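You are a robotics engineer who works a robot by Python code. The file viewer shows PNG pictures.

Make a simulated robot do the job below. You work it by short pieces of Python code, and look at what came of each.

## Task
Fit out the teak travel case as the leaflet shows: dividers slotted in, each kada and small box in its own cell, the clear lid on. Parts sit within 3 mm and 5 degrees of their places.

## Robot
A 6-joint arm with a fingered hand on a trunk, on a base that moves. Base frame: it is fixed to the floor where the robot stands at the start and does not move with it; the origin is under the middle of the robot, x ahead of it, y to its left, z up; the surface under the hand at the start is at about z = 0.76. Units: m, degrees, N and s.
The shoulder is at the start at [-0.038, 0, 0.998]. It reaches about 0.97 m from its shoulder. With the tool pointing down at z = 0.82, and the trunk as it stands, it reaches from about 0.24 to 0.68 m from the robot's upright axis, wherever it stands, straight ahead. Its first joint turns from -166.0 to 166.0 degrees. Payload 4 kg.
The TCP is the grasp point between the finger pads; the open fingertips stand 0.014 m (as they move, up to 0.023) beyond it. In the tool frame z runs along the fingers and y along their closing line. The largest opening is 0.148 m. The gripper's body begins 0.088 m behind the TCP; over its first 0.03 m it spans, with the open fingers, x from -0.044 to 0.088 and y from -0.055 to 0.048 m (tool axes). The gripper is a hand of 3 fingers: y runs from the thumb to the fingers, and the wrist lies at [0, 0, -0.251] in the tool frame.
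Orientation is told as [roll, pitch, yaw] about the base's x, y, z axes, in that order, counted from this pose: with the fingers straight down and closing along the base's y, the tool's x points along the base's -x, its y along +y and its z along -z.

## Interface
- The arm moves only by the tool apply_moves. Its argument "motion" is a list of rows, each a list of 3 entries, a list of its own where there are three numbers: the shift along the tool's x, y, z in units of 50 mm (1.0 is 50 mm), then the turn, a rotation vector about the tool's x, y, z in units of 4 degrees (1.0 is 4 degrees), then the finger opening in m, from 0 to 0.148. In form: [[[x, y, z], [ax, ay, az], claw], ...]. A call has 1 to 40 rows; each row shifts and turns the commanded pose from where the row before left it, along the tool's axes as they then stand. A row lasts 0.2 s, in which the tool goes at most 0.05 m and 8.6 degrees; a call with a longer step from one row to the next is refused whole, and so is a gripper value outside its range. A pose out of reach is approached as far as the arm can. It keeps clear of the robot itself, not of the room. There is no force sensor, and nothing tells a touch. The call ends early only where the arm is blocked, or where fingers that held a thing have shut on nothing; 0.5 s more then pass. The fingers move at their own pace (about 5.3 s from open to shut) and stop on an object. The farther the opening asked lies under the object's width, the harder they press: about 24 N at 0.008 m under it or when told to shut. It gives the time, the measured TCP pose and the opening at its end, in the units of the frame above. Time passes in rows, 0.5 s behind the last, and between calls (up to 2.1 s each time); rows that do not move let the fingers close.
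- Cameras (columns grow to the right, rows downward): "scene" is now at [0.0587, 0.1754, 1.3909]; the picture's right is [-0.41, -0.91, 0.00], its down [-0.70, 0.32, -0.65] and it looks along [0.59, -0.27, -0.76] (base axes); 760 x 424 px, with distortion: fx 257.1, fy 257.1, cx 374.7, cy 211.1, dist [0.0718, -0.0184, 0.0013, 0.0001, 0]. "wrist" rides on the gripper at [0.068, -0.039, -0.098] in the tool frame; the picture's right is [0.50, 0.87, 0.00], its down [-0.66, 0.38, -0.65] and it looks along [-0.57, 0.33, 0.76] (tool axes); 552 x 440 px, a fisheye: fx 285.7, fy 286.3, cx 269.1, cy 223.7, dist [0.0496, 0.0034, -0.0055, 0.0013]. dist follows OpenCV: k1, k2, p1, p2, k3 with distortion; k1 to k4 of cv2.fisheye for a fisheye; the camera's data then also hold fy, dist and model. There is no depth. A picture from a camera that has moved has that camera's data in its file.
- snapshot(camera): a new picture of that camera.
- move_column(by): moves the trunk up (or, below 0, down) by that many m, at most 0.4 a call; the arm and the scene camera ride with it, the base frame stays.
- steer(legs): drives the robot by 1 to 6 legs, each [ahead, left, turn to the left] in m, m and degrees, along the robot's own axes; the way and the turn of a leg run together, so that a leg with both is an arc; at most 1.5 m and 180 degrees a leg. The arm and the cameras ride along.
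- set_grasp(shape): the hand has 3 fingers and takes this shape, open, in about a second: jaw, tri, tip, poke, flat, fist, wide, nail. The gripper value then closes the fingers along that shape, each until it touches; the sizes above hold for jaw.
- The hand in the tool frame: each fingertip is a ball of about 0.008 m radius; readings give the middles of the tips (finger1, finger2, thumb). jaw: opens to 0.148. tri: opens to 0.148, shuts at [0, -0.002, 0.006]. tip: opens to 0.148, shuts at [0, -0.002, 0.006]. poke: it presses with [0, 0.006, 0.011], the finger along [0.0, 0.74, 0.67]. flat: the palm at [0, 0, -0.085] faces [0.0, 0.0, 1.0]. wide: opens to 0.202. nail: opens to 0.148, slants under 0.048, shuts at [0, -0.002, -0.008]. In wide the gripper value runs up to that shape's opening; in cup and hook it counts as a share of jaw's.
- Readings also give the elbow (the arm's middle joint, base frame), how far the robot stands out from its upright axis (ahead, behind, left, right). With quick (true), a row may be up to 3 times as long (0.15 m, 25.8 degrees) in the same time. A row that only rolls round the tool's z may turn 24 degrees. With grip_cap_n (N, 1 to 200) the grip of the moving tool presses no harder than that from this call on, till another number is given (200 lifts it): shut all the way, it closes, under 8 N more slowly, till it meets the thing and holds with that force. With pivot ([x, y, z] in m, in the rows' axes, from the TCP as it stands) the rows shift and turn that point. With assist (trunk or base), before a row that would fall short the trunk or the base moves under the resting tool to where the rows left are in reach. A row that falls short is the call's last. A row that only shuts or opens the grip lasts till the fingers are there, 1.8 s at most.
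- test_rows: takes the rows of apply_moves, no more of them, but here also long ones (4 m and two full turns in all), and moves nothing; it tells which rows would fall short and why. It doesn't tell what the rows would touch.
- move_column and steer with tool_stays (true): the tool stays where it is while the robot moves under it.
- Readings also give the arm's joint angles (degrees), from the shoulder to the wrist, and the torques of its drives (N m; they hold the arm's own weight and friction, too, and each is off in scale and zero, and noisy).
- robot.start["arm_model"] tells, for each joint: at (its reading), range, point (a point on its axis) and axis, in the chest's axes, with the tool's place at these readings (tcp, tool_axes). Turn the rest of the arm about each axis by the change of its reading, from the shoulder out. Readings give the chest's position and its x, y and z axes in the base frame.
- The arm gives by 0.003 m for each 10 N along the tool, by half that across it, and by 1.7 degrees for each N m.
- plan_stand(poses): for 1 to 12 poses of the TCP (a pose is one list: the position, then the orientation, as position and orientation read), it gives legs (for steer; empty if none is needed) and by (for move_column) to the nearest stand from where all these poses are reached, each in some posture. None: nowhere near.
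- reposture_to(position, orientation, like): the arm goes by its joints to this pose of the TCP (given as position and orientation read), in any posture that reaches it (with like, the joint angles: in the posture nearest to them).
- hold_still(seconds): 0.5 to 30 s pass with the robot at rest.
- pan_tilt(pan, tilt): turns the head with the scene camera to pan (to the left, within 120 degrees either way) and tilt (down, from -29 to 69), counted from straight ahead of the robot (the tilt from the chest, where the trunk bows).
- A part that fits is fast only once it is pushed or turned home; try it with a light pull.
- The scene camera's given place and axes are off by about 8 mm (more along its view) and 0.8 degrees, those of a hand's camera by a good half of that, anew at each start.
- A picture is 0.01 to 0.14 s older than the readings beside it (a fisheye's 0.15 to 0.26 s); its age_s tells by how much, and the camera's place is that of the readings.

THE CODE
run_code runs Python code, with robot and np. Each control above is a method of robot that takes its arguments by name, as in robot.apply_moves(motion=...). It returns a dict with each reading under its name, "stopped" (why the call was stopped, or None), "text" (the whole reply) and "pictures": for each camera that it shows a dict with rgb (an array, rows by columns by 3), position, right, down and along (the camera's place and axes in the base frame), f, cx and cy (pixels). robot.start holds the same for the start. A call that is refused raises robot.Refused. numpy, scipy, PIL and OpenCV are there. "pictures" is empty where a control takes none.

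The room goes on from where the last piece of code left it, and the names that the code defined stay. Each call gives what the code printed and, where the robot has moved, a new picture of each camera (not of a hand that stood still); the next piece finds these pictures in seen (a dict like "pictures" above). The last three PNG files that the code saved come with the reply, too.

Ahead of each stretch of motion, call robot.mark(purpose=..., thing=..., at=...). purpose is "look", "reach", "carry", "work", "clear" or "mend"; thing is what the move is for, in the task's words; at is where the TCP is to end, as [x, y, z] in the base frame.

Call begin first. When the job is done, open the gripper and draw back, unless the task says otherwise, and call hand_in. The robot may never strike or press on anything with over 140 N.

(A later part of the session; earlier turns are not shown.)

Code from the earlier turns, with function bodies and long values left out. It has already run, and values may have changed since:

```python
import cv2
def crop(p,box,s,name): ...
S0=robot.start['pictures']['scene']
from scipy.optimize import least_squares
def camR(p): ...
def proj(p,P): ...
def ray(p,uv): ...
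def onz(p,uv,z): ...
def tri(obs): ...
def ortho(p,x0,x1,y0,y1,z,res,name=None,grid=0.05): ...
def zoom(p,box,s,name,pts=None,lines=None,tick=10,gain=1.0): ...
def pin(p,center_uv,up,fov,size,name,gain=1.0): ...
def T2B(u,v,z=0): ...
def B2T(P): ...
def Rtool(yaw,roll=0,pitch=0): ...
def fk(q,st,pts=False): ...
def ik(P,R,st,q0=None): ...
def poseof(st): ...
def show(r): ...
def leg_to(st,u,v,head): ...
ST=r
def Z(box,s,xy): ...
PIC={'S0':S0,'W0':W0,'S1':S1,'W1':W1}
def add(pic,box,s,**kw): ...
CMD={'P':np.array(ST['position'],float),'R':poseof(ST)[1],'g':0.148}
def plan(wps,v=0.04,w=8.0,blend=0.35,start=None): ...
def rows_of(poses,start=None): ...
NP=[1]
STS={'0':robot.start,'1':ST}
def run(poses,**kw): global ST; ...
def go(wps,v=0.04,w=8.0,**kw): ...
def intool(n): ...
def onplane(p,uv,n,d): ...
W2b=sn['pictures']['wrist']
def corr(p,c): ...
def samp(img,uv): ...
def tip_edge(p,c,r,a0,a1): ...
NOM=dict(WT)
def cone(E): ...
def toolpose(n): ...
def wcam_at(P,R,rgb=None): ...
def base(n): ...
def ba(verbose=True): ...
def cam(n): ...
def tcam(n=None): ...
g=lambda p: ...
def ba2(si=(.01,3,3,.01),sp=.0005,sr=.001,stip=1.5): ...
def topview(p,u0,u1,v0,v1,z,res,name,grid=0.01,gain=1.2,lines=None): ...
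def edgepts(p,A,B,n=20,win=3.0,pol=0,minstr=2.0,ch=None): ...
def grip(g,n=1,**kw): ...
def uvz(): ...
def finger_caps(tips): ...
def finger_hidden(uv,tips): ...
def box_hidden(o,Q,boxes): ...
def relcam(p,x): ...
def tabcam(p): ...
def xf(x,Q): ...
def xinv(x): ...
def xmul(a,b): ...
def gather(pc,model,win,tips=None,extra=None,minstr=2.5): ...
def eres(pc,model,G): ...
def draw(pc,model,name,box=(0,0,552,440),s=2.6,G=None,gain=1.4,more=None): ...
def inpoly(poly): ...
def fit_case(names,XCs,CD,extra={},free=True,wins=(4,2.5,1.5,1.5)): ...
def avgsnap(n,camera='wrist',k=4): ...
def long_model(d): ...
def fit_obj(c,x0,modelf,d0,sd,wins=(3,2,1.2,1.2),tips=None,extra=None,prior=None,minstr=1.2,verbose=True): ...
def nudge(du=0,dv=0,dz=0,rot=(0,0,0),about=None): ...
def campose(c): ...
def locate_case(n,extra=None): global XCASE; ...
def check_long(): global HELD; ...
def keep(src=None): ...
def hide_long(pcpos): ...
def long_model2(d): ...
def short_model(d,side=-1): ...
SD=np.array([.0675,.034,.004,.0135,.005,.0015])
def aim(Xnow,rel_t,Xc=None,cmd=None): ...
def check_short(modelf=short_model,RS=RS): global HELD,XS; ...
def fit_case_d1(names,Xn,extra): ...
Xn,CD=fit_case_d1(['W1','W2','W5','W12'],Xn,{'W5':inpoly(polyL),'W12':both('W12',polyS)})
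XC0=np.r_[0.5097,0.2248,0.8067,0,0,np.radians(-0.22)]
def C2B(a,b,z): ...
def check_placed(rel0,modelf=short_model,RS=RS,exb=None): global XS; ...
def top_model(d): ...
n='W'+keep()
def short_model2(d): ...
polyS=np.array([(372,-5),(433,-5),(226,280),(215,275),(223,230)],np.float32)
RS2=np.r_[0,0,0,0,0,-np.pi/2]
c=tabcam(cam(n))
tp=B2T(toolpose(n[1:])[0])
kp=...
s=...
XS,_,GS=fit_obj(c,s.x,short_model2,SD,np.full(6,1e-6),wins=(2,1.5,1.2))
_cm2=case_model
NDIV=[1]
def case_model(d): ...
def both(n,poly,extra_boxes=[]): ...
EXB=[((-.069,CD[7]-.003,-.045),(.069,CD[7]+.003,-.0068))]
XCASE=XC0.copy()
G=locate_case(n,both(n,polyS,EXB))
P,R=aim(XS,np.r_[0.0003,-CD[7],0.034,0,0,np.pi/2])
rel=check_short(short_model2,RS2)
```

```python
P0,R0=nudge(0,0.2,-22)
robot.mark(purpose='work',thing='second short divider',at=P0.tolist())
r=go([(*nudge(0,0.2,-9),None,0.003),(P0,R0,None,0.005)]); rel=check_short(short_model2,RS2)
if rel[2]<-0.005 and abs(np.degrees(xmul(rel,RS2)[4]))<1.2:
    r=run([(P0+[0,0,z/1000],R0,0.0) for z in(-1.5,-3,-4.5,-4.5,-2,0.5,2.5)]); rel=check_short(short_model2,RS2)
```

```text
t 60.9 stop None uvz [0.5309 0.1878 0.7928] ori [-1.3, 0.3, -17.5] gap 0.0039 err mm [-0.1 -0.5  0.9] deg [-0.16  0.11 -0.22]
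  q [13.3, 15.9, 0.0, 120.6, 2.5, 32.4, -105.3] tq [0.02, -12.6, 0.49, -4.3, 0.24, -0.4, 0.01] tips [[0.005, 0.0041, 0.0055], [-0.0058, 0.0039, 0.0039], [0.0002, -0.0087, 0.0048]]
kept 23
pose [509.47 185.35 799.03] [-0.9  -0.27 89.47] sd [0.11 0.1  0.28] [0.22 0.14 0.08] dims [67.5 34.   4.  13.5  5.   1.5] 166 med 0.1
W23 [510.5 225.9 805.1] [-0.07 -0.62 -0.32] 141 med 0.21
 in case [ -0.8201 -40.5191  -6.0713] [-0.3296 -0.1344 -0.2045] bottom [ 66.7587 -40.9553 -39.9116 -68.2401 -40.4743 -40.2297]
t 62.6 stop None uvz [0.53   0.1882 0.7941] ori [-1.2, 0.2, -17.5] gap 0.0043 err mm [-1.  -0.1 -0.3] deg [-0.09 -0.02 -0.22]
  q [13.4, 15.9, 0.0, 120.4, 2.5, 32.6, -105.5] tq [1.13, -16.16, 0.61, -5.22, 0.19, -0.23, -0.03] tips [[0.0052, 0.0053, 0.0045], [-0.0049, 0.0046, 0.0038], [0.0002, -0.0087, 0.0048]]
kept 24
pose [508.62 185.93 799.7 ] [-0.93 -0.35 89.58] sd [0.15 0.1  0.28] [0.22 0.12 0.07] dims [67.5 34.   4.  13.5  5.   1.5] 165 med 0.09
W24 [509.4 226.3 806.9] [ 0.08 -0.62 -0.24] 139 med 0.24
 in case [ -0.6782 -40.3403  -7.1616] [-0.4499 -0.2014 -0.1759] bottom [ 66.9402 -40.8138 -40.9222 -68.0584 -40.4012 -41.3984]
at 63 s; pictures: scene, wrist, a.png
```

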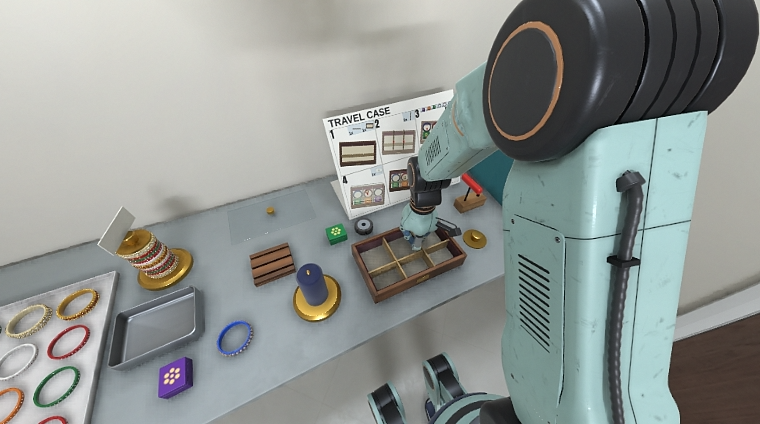

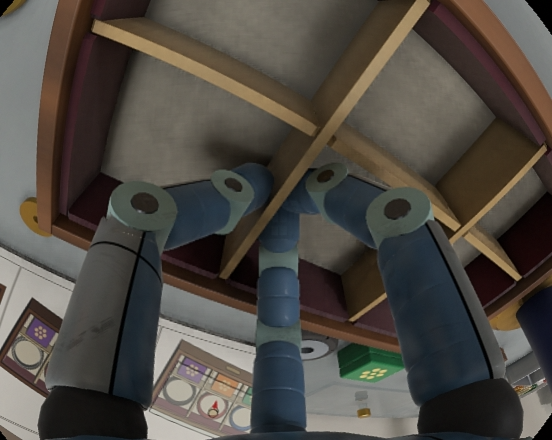

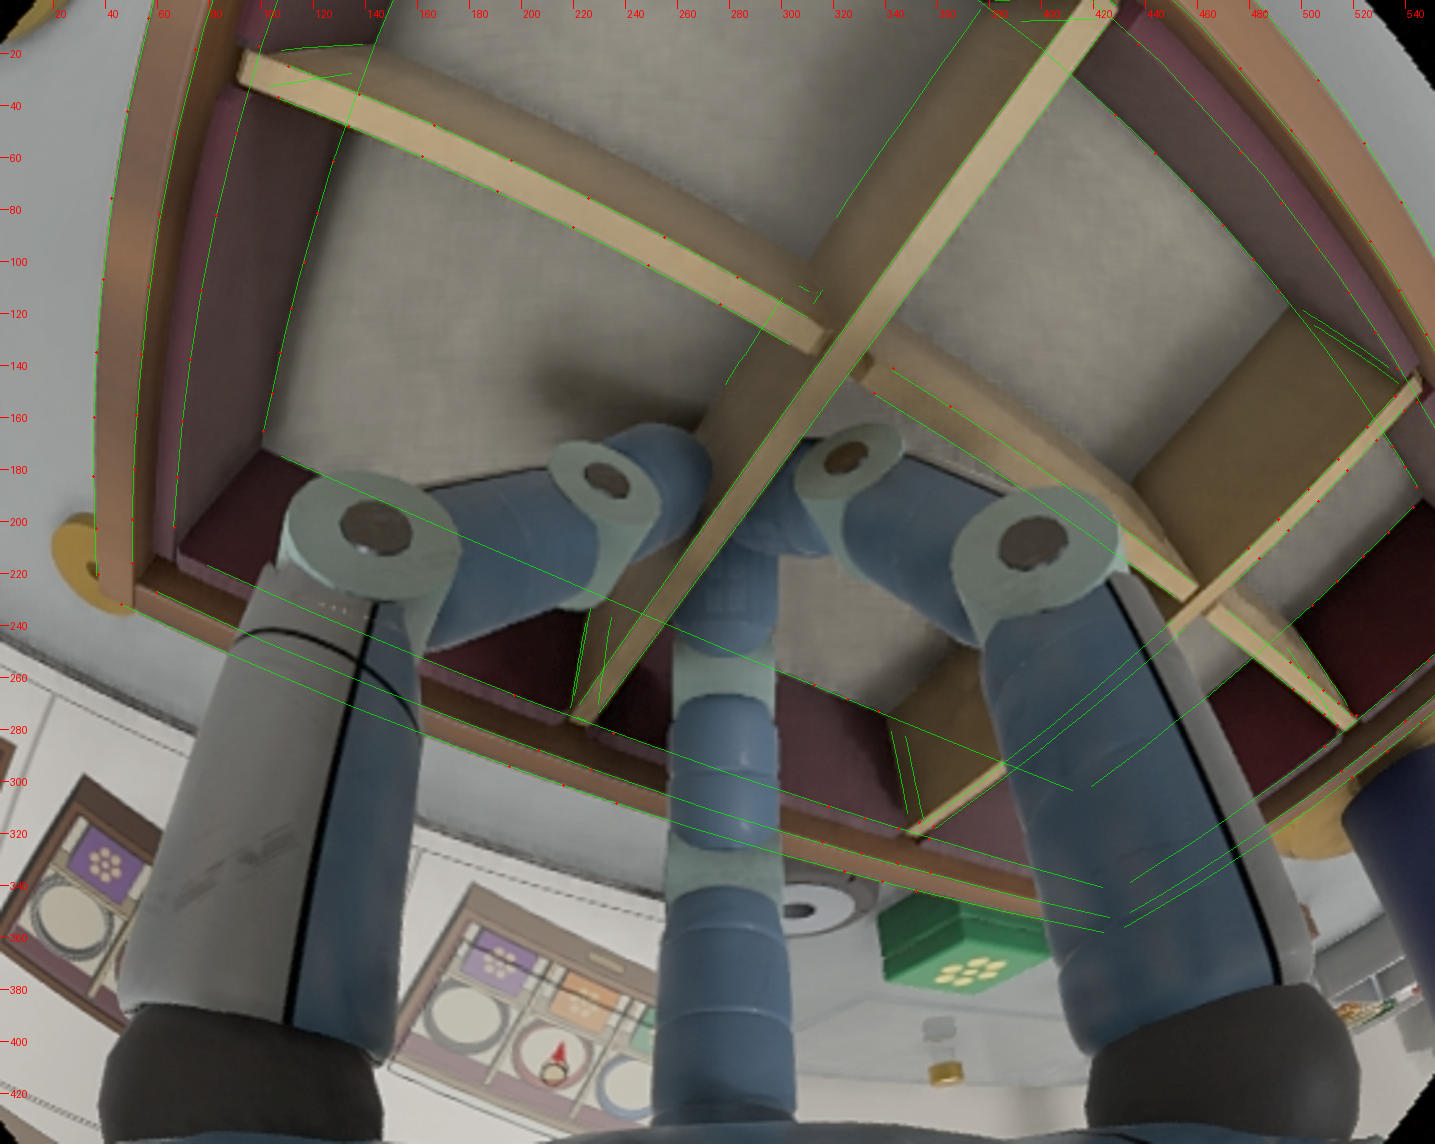

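```python
NDIV[0]=2; EXB=[((-.069,k*CD[7]-.003,-.045),(.069,k*CD[7]+.003,-.0068)) for k in(1,-1)]
def casecam(n,Xn):
    # camera in the table frame, anchored on the case
    return relcam(relcam(tabcam(cam(n)),Xn),xinv(XC0))
c2=casecam('W2',Xn['W2']); c1=casecam('W1',Xn['W1'])
top2=[Z((272,0),5,p) for p in[(86,643),(305,501),(409,664),(200,794)]]; top1=[Z((300,150),7,p) for p in[(503,145),(666,249),(540,394),(370,292)]]
T_=np.array([tri([(c2,a),(c1,b)])[0] for a,b in zip(top2,top1)]); print(T_,T_.mean(0),[np.linalg.norm(T_[i]-T_[i-1]) for i in range(4)])
print(tri([(c2,Z((272,0),5,(77,594))),(c1,Z((300,150),7,(463,78)))]))
s=cam('S1')
topview(s,0.38,0.72,0.33,0.88,0.785,0.0004,'a.png',grid=0.02)
topview(s,0.42,0.56,0.60,0.85,0.773,0.0002,'b.png',grid=0.01)
# leaflet plan view
p=W2b; src=np.float32([(120.4,309),(156,285.5),(163.5,319),(128,342)])
zoom(W2b,(110,275,175,350),14,'c.png')
```

```text
[[0.6384 0.3492 0.7875]
 [0.6394 0.3996 0.7852]
 [0.6813 0.3997 0.7865]
 [0.6808 0.3486 0.7863]] [0.66   0.3743 0.7864] [np.float64(0.042358646510126156), np.float64(0.05044828459653285), np.float64(0.04188741601630877), np.float64(0.05109190544304434)]
(array([0.6385, 0.349 , 0.7595]), [array([0.1, 0.1]), array([ 0.1, -0.1])])
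at 63 s; pictures: a.png, b.png, c.png
```

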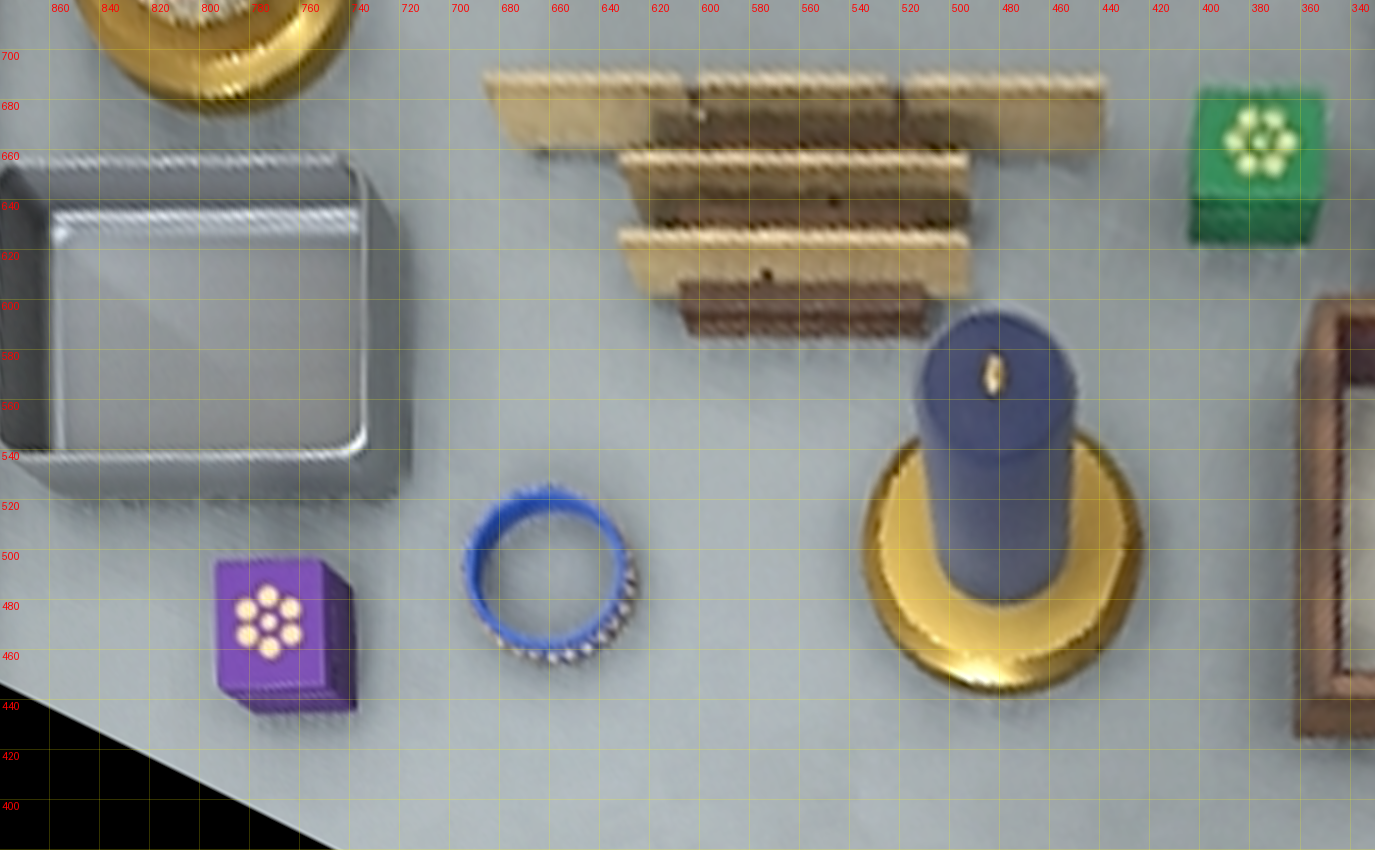

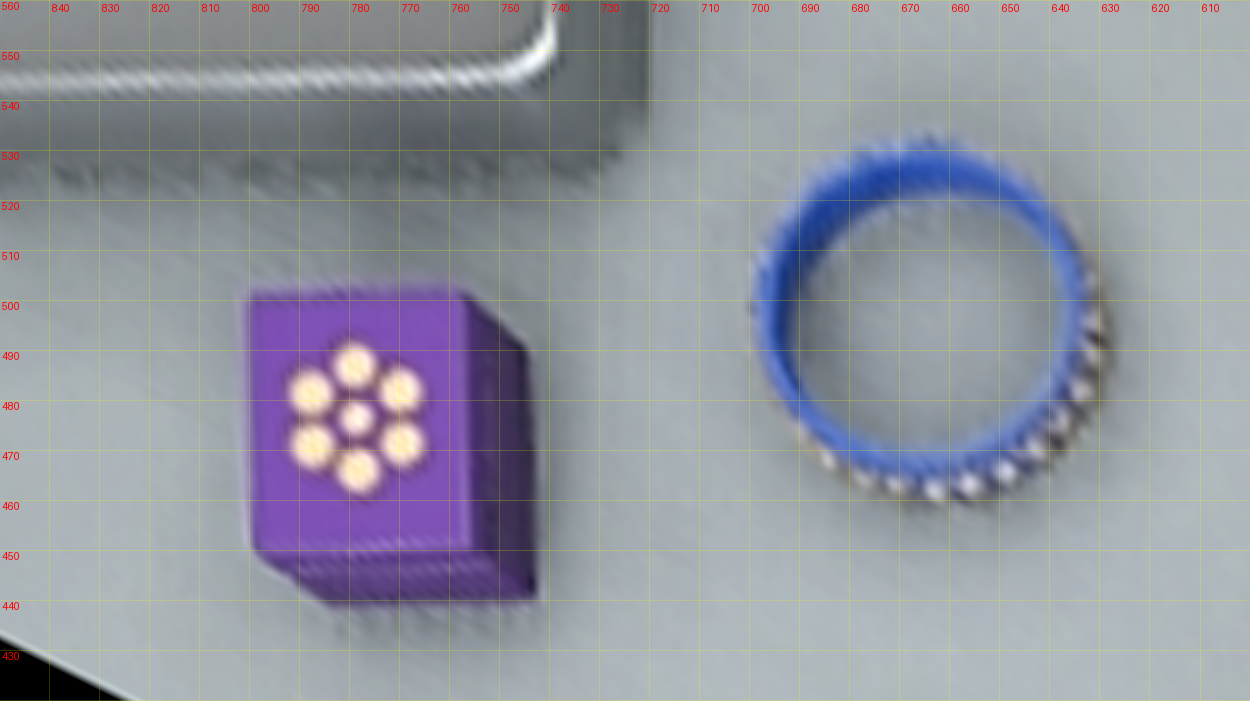

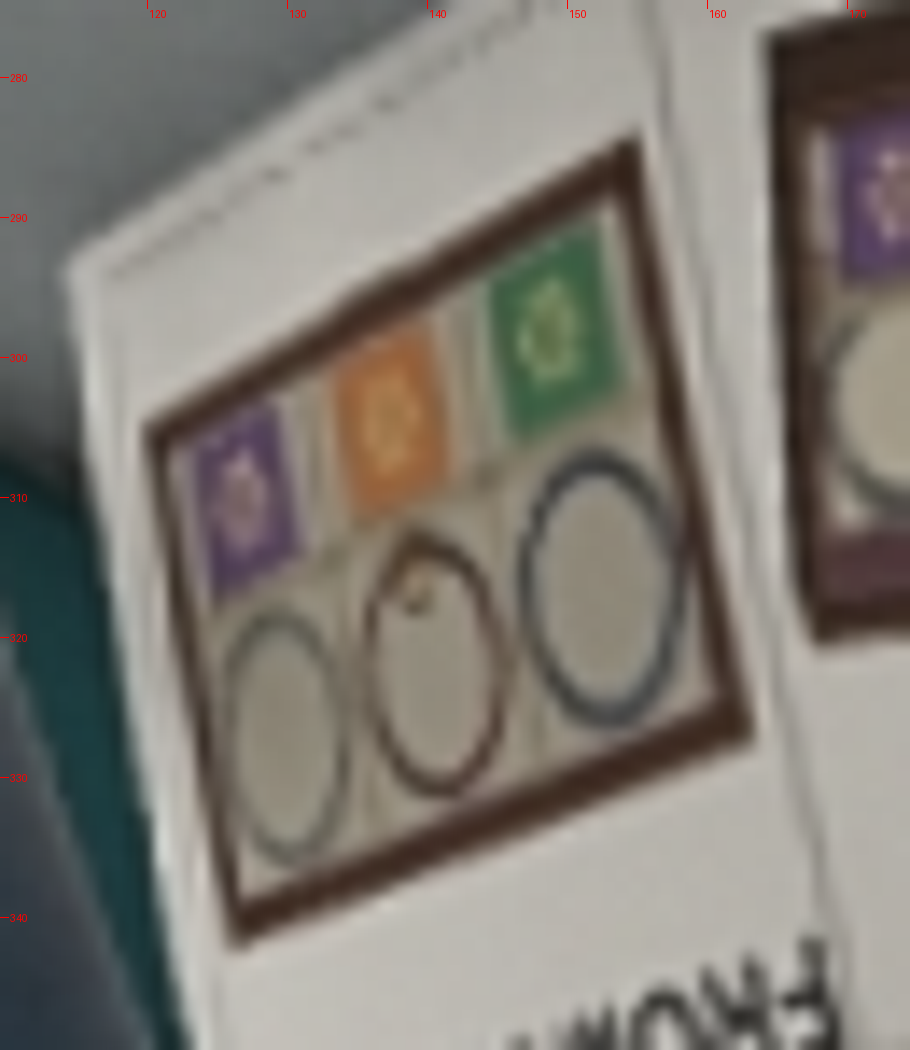

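```python
src=[Z((110,275),14,p) for p in[(757,741),(229,949),(141,426),(637,131)]]
rs=ray(NOM,src); a=rs.mean(0); a/=np.linalg.norm(a); e1=np.cross(a,[0,0,1]); e1/=np.linalg.norm(e1); e2=np.cross(a,e1)
q=np.float32(np.c_[rs@e1/(rs@a),rs@e2/(rs@a)]); Hm=cv2.getPerspectiveTransform(q,np.float32([(77,131),(77,-131),(-77,-131),(-77,131)]))
for nme,p in dict(green=(548,332),orange=(390,417),purple=(243,494),blue=(603,587),red=(436,664),black=(285,738),knob=(413,578)).items():
    r_=ray(NOM,Z((110,275),14,p))[0]; print(nme,cv2.perspectiveTransform(np.float32([[[r_@e1/(r_@a),r_@e2/(r_@a)]]]),Hm).ravel().round(1))
zoom(PIC['S3'],(440,60,650,260),6,'a.png',gain=1.5)
zoom(S0,(425,70,565,220),8,'b.png',gain=1.5)
print('candle top',B2T(tri([(cam('S0'),Z((180,140),7,(395,433))),(cam('S1'),Z((205,190),10,(1042,843)))])[0]),'wick',B2T(tri([(cam('S0'),Z((180,140),7,(378,412))),(cam('S1'),Z((205,190),10,(1026,803)))])[0]))
```

```text
green [-41.2  79.5]
orange [-41.6   1.4]
purple [-42.6 -79.7]
blue [26.2 82.5]
red [26.1  2.3]
black [ 27.3 -79.5]
knob [ 1.9 -1.1]
candle top [0.5084 0.4785 0.8834] wick [0.5107 0.4796 0.8945]
at 63 s; pictures: a.png, b.png
```

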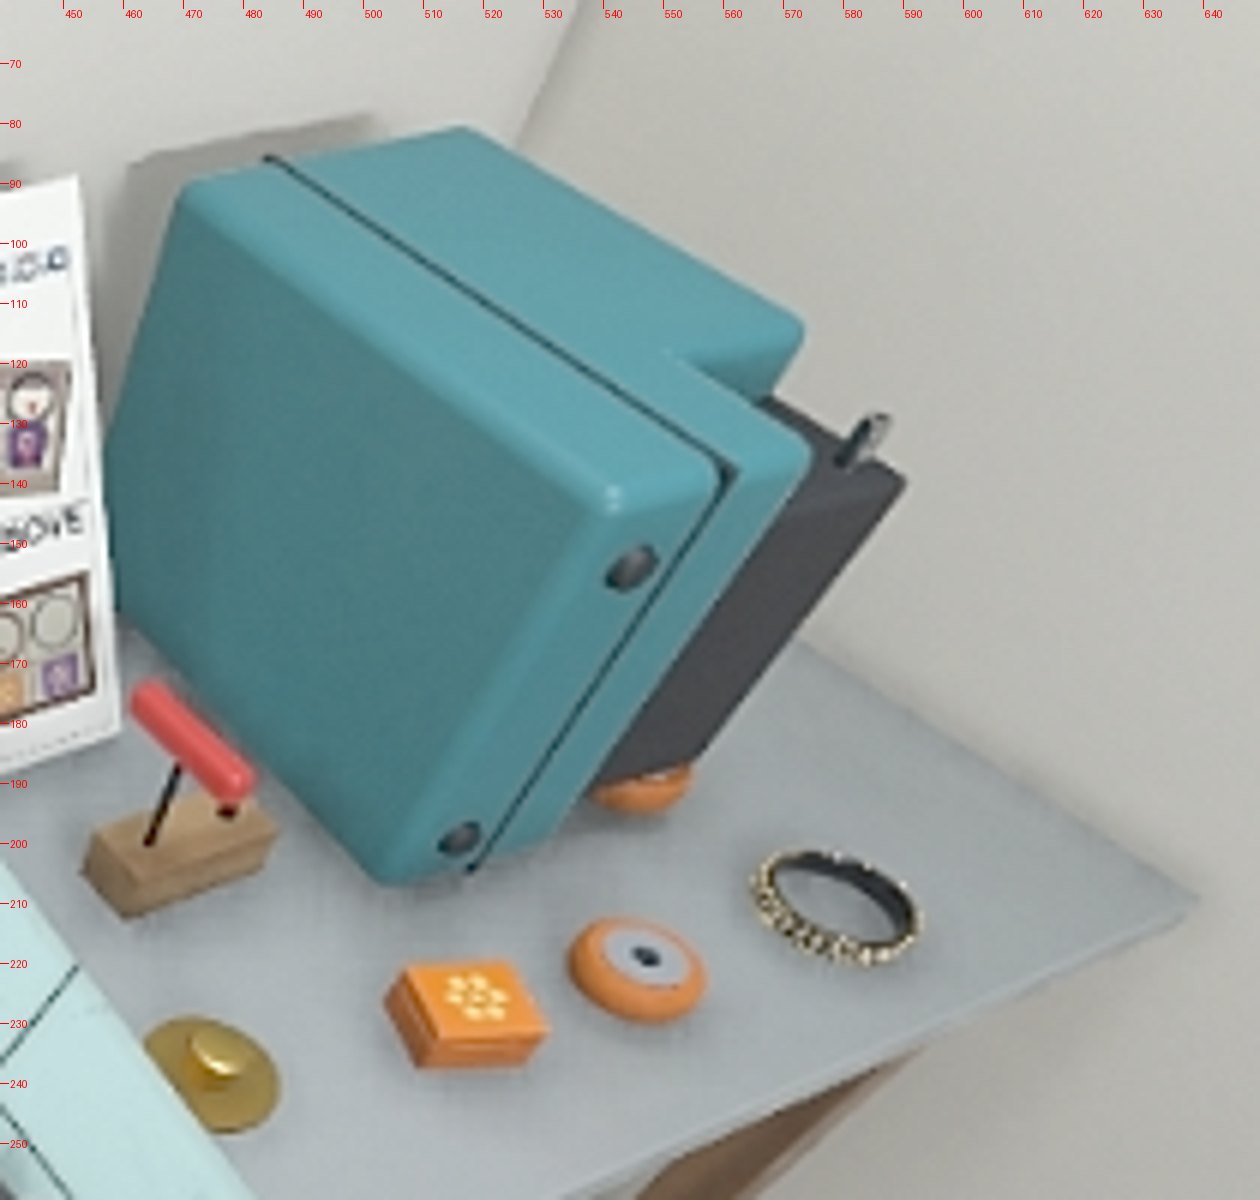

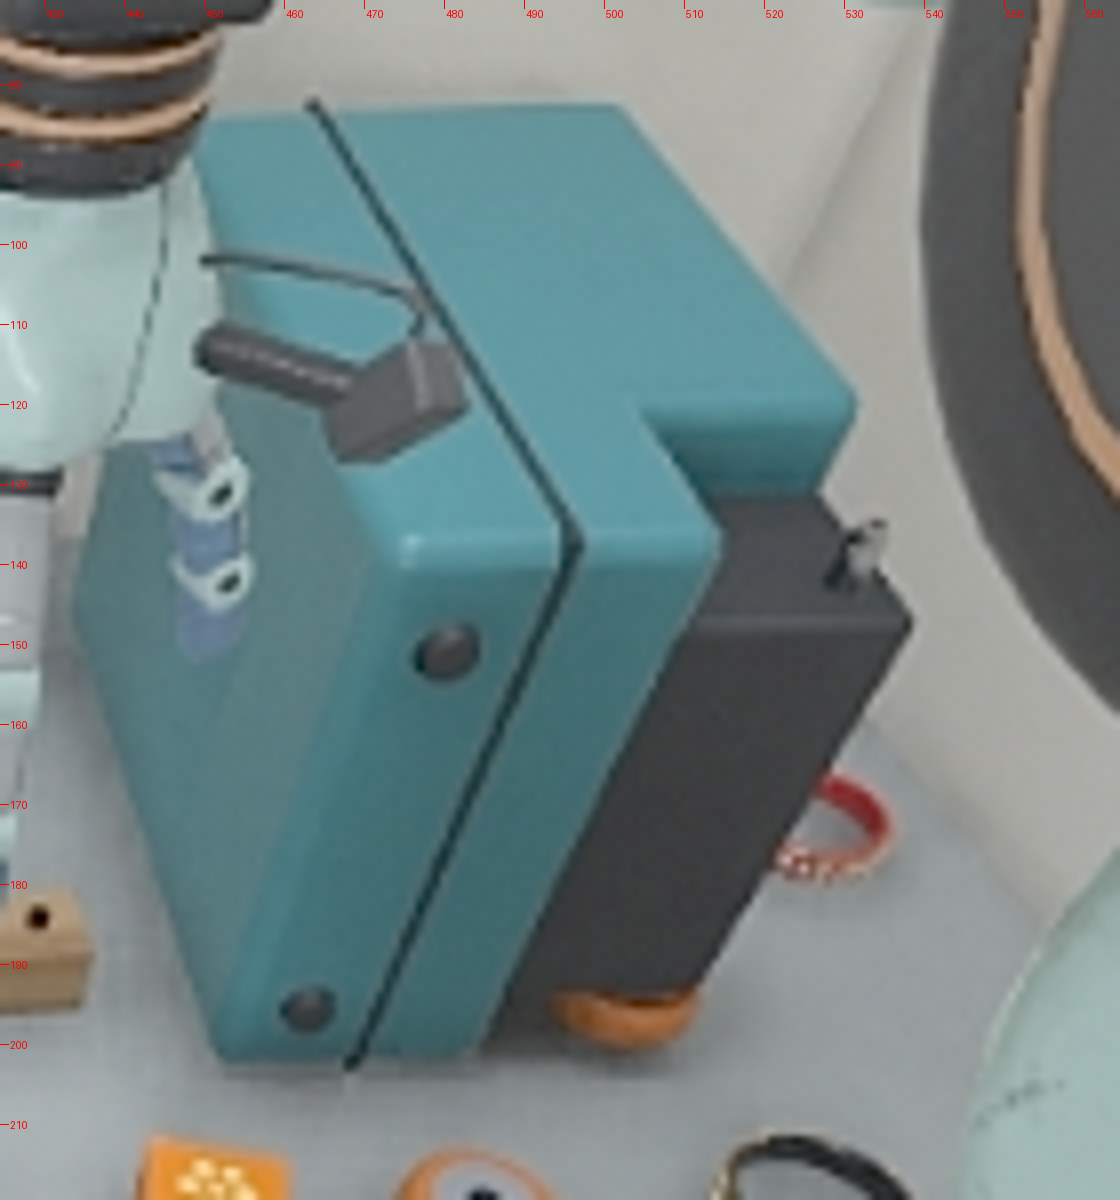

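```python
s3=tabcam(cam('S3')); s0=tabcam(cam('S0'))
for k,a,b in [('seam top front',(737,470),(578,533)),('seam back',(266,158),(311,103)),('seam bottom',(471,873),(350,1067)),('right front top',(803,325),(856,400)),('right back top',(467,126),(620,104)),('black corner',(906,482),(913,622)),('pin',(884,416),(880,524)),('black bottom',(698,760),(698,993)),('FLtop',(612,497),(406,548))]:
    print(k,tri([(s3,Z((440,60),6,a)),(s0,Z((425,70),8,b))]))
print('table corner',onz(s3,Z((440,60),6,(1198,898)),.76),onz(s3,Z((440,60),6,(800,642)),.76),onz(s0,Z((425,70),8,(1040,910)),.76),onz(s0,Z((425,70),8,(865,712)),.76))
print('red',onz(s0,[Z((425,70),8,p) for p in[(895,825),(825,772),(820,868),(870,852)]],.773))
print('black',onz(s3,Z((440,60),6,(842,902)),.773),'orange',onz(s3,[Z((440,60),6,p) for p in[(477,996),(404,962),(510,958),(549,1030),(440,1037)]],.787),'owheel',onz(s3,Z((440,60),6,(646,957)),.782))
print('T handle',onz(s3,Z((440,60),6,(150,843)),.79))
```

```text
seam top front (array([ 0.5325, -0.2014,  1.0097]), [array([ 0.1, -0.3]), array([-0.1,  0.3])])
seam back (array([ 0.8523, -0.2304,  1.0048]), [array([-0.,  0.]), array([ 0., -0.])])
seam bottom (array([ 0.5324, -0.202 ,  0.7595]), [array([ 0. , -0.1]), array([-0. ,  0.1])])
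right front top (array([ 0.6086, -0.3377,  1.0013]), [array([-0.1,  0.2]), array([ 0.1, -0.2])])
right back top (array([ 0.8373, -0.3578,  1.0023]), [array([-0. ,  0.1]), array([ 0. , -0.1])])
black corner (array([ 0.5274, -0.3303,  0.9679]), [array([-0. ,  0.1]), array([ 0.1, -0.1])])
pin (array([ 0.5456, -0.3152,  0.9949]), [array([-0.1,  0.2]), array([ 0.1, -0.2])])
black bottom (array([ 0.5254, -0.3313,  0.7952]), [array([-0.1,  0.4]), array([ 0.2, -0.3])])
FLtop (array([ 0.5468, -0.1546,  1.0006]), [array([-0.1,  0.2]), array([ 0.1, -0.2])])
table corner [ 0.3657 -0.5196  0.76  ] [ 0.5938 -0.5199  0.76  ] [ 0.5843 -0.5265  0.76  ] [ 0.723  -0.5247  0.76  ]
red [[ 0.6314 -0.4818  0.773 ]
 [ 0.6697 -0.4705  0.773 ]
 [ 0.6091 -0.436   0.773 ]
 [ 0.616  -0.4621  0.773 ]]
black [ 0.4329 -0.3397  0.773 ] orange [[ 0.4569 -0.1149  0.787 ]
 [ 0.4873 -0.0989  0.787 ]
 [ 0.468  -0.1471  0.787 ]
 [ 0.4279 -0.1297  0.787 ]
 [ 0.4456 -0.0809  0.787 ]] owheel [ 0.4435 -0.212   0.782 ]
T handle [ 0.6023 -0.0352  0.79  ]
at 63 s; pictures: none, as the robot has not moved
```

```python
robot.mark(purpose='clear',thing='second short divider',at=(P0+[0,0,0.04]).tolist())
r=run([(P0+[0,0,0.0005],R0,0.0),(P0+[0,0,0.0005],R0,0.014)])
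robot.mark(purpose='reach',thing='green box',at=T2B(0.6408,0.3743,0.7894).tolist())
r=go([(P0+[0,0,0.025],None,0.014,0.018),(P0+T2B(0.005,0.01,0.055),Rtool(-22),0.075,0.025),(T2B(0.63,0.355,0.855),Rtool(-104),None,0.025),(T2B(0.6408,0.3743,0.83),Rtool(-107.6),None,0.018)])
n='W'+keep(); avgsnap(n); print(B2T(toolpose(n[1:])[0]))
topview(cam(n),0.60,0.72,0.29,0.46,0.7864,0.00014,'a.png')
```

```text
t 63.9 stop None uvz [0.5313 0.1877 0.7912] ori [-1.2, 0.2, -17.5] gap 0.0105 err mm [ 0.3 -0.6 -1.2] deg [-0.09 -0.02 -0.22]
  q [13.4, 16.2, 0.0, 120.4, 2.6, 32.3, -105.5] tq [1.26, -15.84, 0.55, -5.35, 0.1, 0.0, 0.03] tips [[0.0085, 0.0063, 0.0047], [-0.0093, 0.0065, 0.0052], [-0.0001, -0.0137, 0.0046]]
t 67.7 stop None uvz [0.6402 0.3753 0.8303] ori [-0.2, -0.1, -107.5] gap 0.0738 err mm [-0.6  1.   0.3] deg [-0.04  0.22  0.1 ]
  q [-10.4, 23.5, 0.0, 97.5, -2.9, 48.1, 12.0] tq [-0.21, -19.33, 0.45, -7.05, 0.23, -0.2, -0.05] tips [[0.0396, 0.0234, 0.0059], [-0.0383, 0.0221, 0.0055], [0.0001, -0.0448, 0.0059]]
kept 25
[0.6401 0.3754 0.83  ]
at 68 s; pictures: scene, wrist, a.png
```

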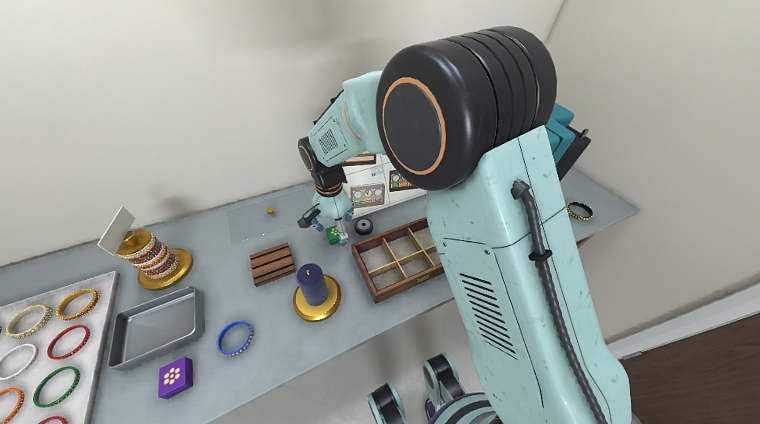

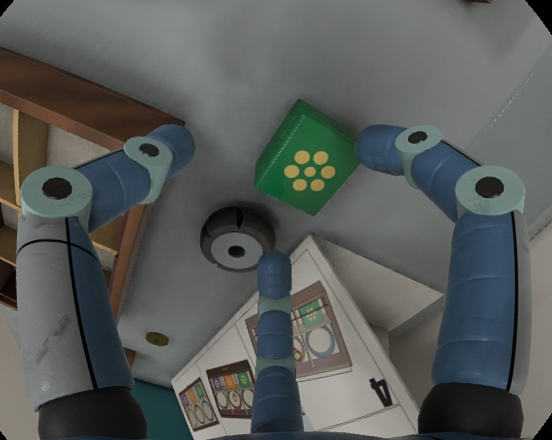

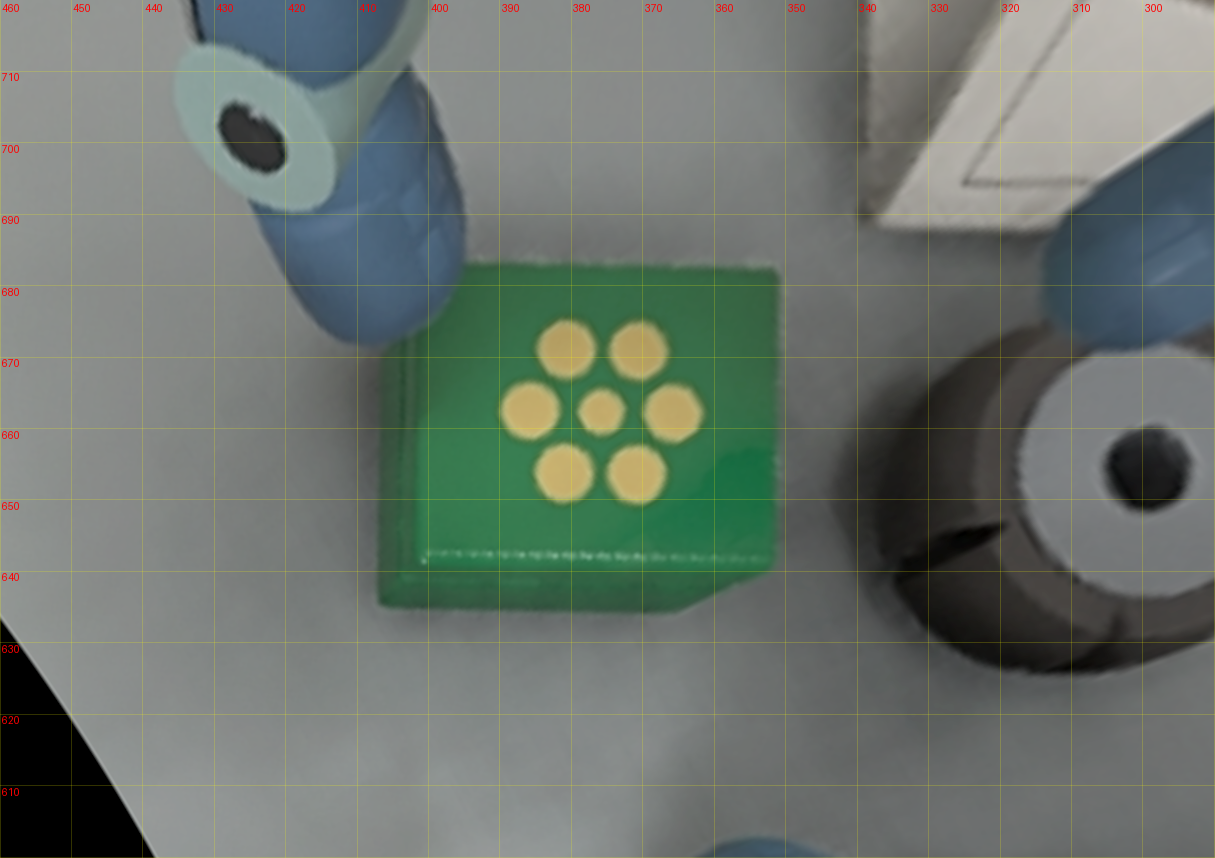

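```python
BD=np.array([.021,.025,.027,.010,.0041,.0003])
def box_modelf(o):
    def m(d):
        A,B,H,pr,rr,pz=d; S=[]; lo=np.array([-A,-B,-H]); hi=np.array([A,B,0]); lo0=np.array([-.021,-.025,-.027]); hi0=np.array([.021,.025,0])
        for ax in range(3):
            i,j=[k for k in range(3) if k!=ax]
            for si in(0,1):
                for sj in(0,1):
                    vi=o[i]>hi0[i] if si else o[i]<lo0[i]; vj=o[j]>hi0[j] if sj else o[j]<lo0[j]
                    if vi!=vj:
                        p=np.zeros(3); p[i]=(lo,hi)[si][i]; p[j]=(lo,hi)[sj][j]; q=p.copy(); p[ax]=lo[ax]+.003; q[ax]=hi[ax]-.003; S.append((p,q,10))
        for k in range(6):
            c=np.array([pr*np.sin(k*np.pi/3),pr*np.cos(k*np.pi/3),pz])
            for a in np.arange(8)*np.pi/4:
                e=np.array([np.cos(a),np.sin(a),0]); t=np.array([-e[1],e[0],0]); S.append((c+rr*e,c+rr*e+t*.001,1))
        return S,[]
    return m
def fit_box(n,x0,sd=None,prior=None,extra=None,wins=(3,2,1.5,1.2),name='b.png'):
    c=tabcam(cam(n)); mf=box_modelf(relcam(c,x0)['position'])
    X,d,G=fit_obj(c,x0,mf,BD,np.full(6,1e-6) if sd is None else sd,wins=wins,tips=STS[n[1:]]['fingertips'],prior=prior,extra=extra,minstr=3)
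    u,v=proj(c,X[:3]); draw(relcam(c,X),mf(d),name,box=(max(0,int(u)-110),max(0,int(v)-110),min(552,int(u)+110),min(440,int(v)+110)),s=4.5,G=G); return X,d
XB,d=fit_box(n,np.r_[0.662,0.3762,0.7864,0,0,-0.014],sd=np.array([.001,1e-6,.002,.001,.001,.0005]),prior=np.r_[1,1,1,.004,.004,1]); print(B2T(toolpose(n[1:])[0]))
```

```text
pose [661.88 376.37 786.63] [ 0.02  0.3  -1.08] sd [0.15 0.16 0.28] [0.18 0.22 0.12] dims [21.   25.   28.83  9.93  3.95  0.96] 96 med 0.07
[0.6401 0.3754 0.83  ]
at 68 s; pictures: b.png
```

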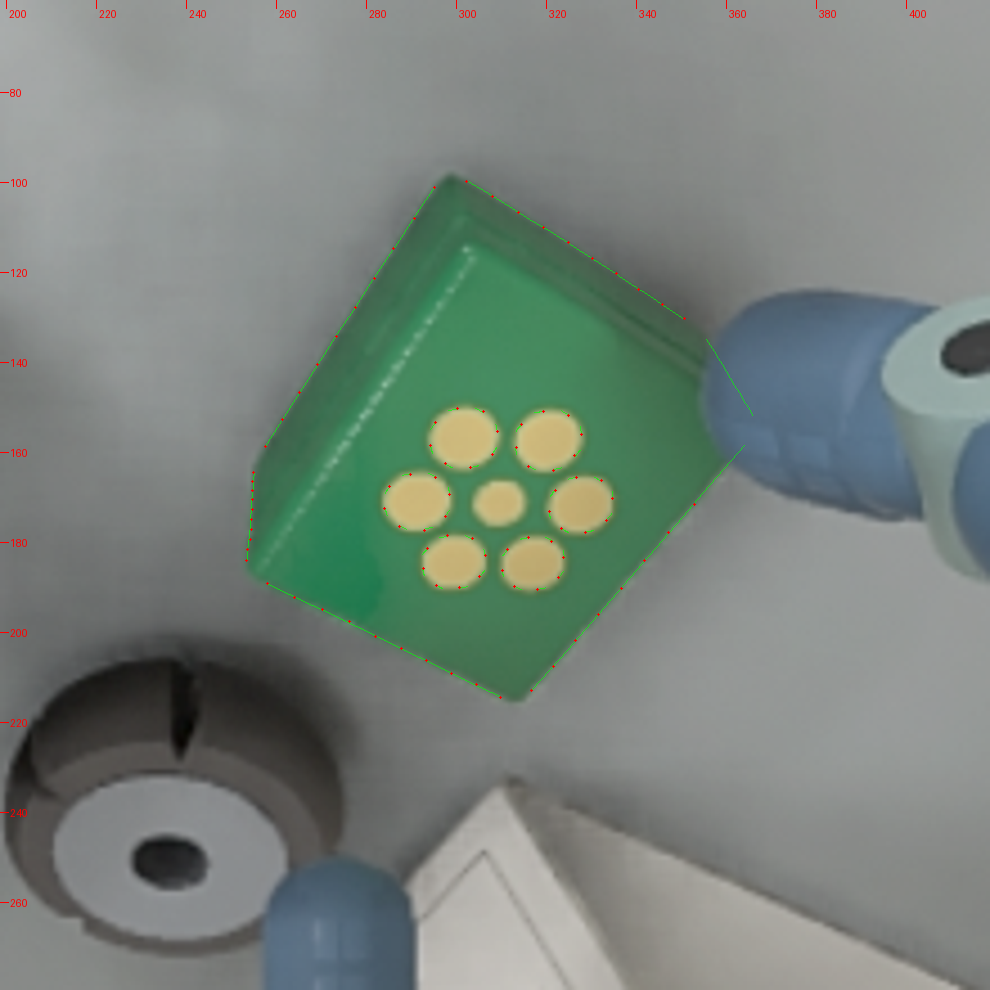

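```python
BD=np.array([.021,.025,.0286,.00995,.00395,.0008])
P,R=nudge(2.8,0.8,-41.4,(0,0,-0.5))
ps=plan([(*nudge(2.8,0.8,-20,(0,0,-0.5)),0.07,0.015),(P,R,0.07,0.010)])
r=run(ps+[(P,R,0.07),(P,R,0.053),(P,R,0.053)],grip_cap_n=10)
robot.mark(purpose='carry',thing='green box',at=C2B(-59.3,80.7,10).tolist())
r=go([(P+[0,0,0.012],None,None,0.008)])
n='W'+keep(); avgsnap(n); tp=B2T(toolpose(n[1:])[0]); print(tp)
XB,d=fit_box(n,np.r_[tp+[0.019,0,-0.002],0,0,-0.018],wins=(6,4,2,1.5,1.2))
```

```text
t 70.8 stop None uvz [0.6439 0.3739 0.7895] ori [0.2, -0.3, -108.0] gap 0.0541 err mm [ 0.3 -1.2  0.9] deg [-0.35 -0.1   0.1 ]
  q [-10.2, 27.5, 0.0, 98.3, -3.4, 42.8, 12.8] tq [-0.01, -19.58, 0.63, -6.28, 0.1, -0.37, 0.03] tips [[0.0321, 0.0184, 0.0069], [-0.0325, 0.0189, 0.0073], [0.0009, -0.0353, 0.0052]]
t 71.9 stop None uvz [0.6452 0.3739 0.8007] ori [0.2, -0.3, -108.0] gap 0.0546 err mm [ 1.6 -1.2  0.1] deg [-0.35 -0.1   0.1 ]
  q [-10.3, 26.5, 0.0, 97.9, -3.4, 44.3, 12.8] tq [-0.19, -20.33, 0.75, -7.09, 0.19, -0.09, -0.03] tips [[0.032, 0.0185, 0.0049], [-0.0323, 0.0178, 0.0056], [0.0009, -0.0353, 0.0052]]
kept 26
[0.6445 0.3738 0.8009]
pose [660.3  373.54 799.68] [ 0.25 -0.09 -0.6 ] sd [0.06 0.07 0.11] [0.15 0.11 0.11] dims [21.   25.   28.6   9.95  3.95  0.8 ] 85 med 0.11
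at 72 s; pictures: scene, wrist, b.png
```

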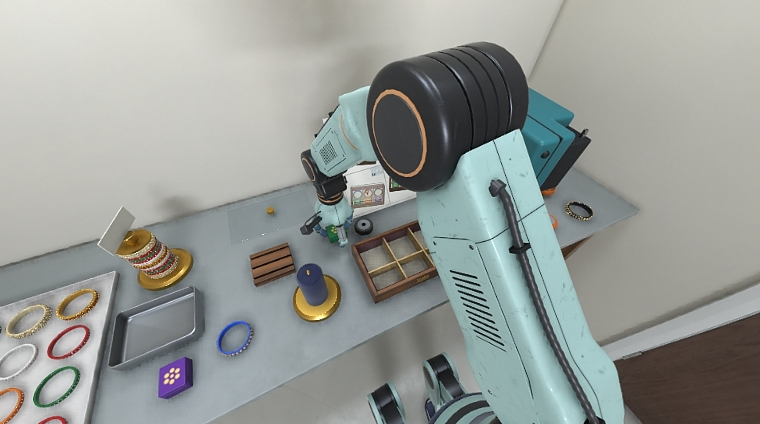

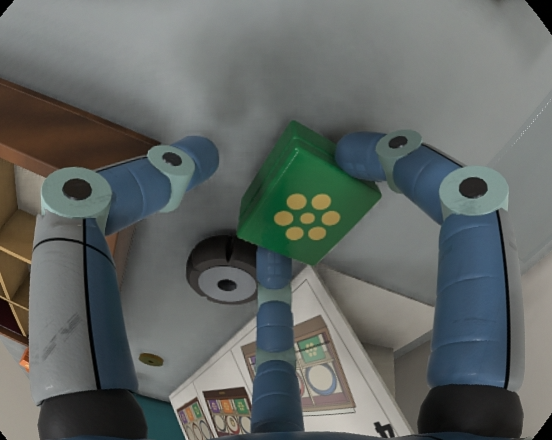

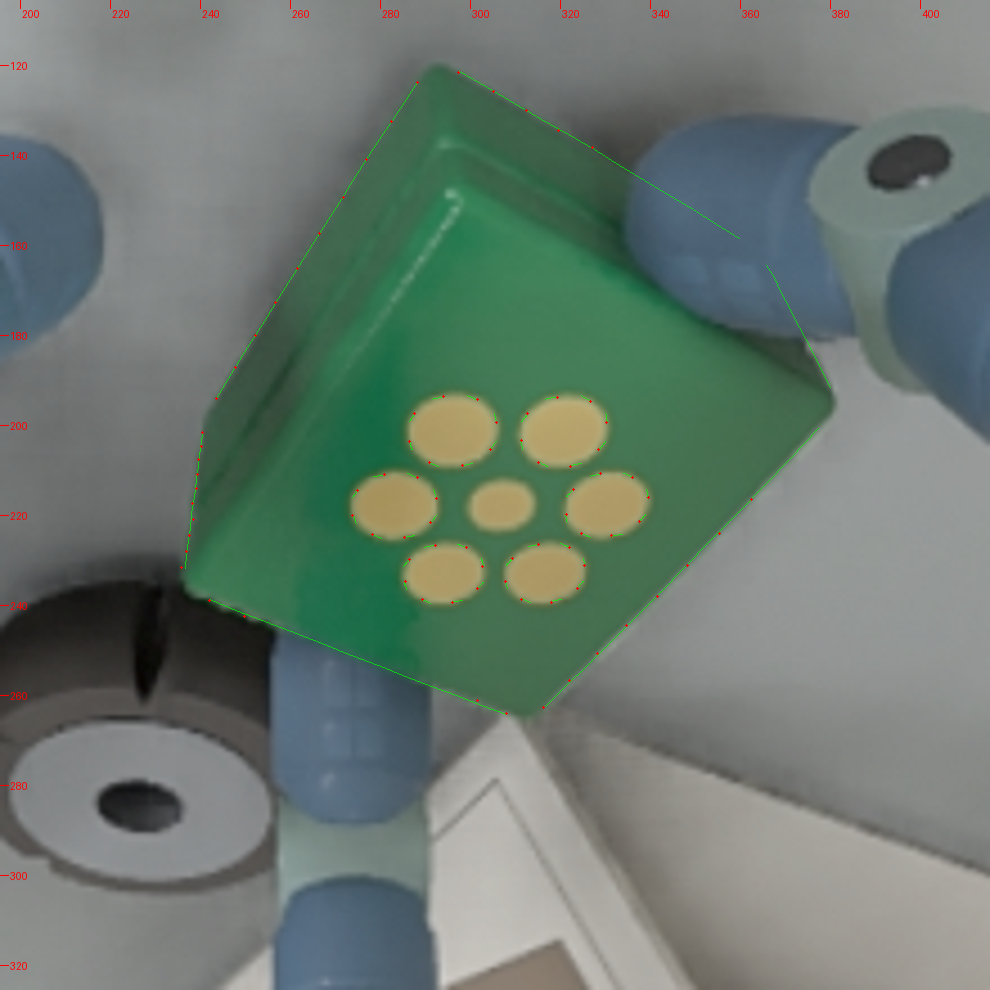

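```python
HELD=xmul(xinv(campose(tabcam(cam(n)))),XB); PLACED=[]
def hull(c,X,A,B,H):
    Q=xf(X,np.array([(a,b,z) for a in(-A,A) for b in(-B,B) for z in(0,-H)])); return cv2.convexHull(proj(c,Q).astype(np.float32)).reshape(-1,2)
def check_box(rel0=None):
    global HELD,XB,XCASE
    n='W'+keep(); avgsnap(n); c=tabcam(cam(n))
    if rel0 is None:
        XB,_=fit_box(n,xmul(campose(c),HELD),wins=(5,3,2,1.2)); HELD=xmul(xinv(campose(c)),XB); XCASE=XC0.copy()
        G=locate_case(n,both(n,hull(c,XB,*BD[:3]),EXB+PLACED))
    else:
        G=locate_case(n,both(n,None,EXB+PLACED+[(rel0[:3]-[.023,.027,.03],rel0[:3]+[.023,.027,0])]))
    rel=xmul(xinv(XCASE),XB) if rel0 is None else rel0
    P,R=toolpose(n[1:]); print(' in case',rel[:3]*1000,np.degrees(rel[3:]),'tips',(xf(xinv(XCASE),B2T(P+np.array(ST['fingertips'])@R.T))*1000).round(1).tolist())
    draw(relcam(c,XCASE),case_model(CD),'a.png',G=G); return rel,n
tgt=C2B(-56,80.7,33)
r=go([(T2B(0.642,0.372,0.85),None,None,0.02),(T2B(0.58,0.325,0.858),None,None,0.03),(tgt+[0,0,0.015],Rtool(-107.7),None,0.03),(tgt,None,None,0.012)])
rel,n=check_box()
```

```text
t 74.9 stop None uvz [0.4535 0.308  0.8394] ori [-0.1, 0.0, -108.0] gap 0.0536 err mm [-0.6  2.3 -0.3] deg [ 0.03  0.1  -0.3 ]
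  q [-3.6, 0.0, 0.0, 135.4, -1.4, 33.3, 5.0] tq [0.4, -11.25, 0.77, -5.89, 0.22, -0.02, 0.01] tips [[0.0306, 0.0187, 0.0062], [-0.031, 0.0174, 0.0053], [0.0009, -0.0353, 0.0052]]
kept 27
pose [469.38 307.28 838.28] [ 0.22  1.1  -1.09] sd [0.06 0.07 0.11] [0.14 0.12 0.1 ] dims [21.   25.   28.6   9.95  3.95  0.8 ] 83 med 0.11
W27 [510.8 226.  806.1] [-0.17 -0.16 -0.27] 194 med 0.16
 in case [-41.7425  81.0153  32.4832] [ 0.3854  1.2597 -0.8153] tips [[-37.9, 111.6, 27.3], [-39.9, 50.0, 27.9], [-92.2, 82.5, 28.4]]
at 75 s; pictures: scene, wrist, b.png, a.png
```

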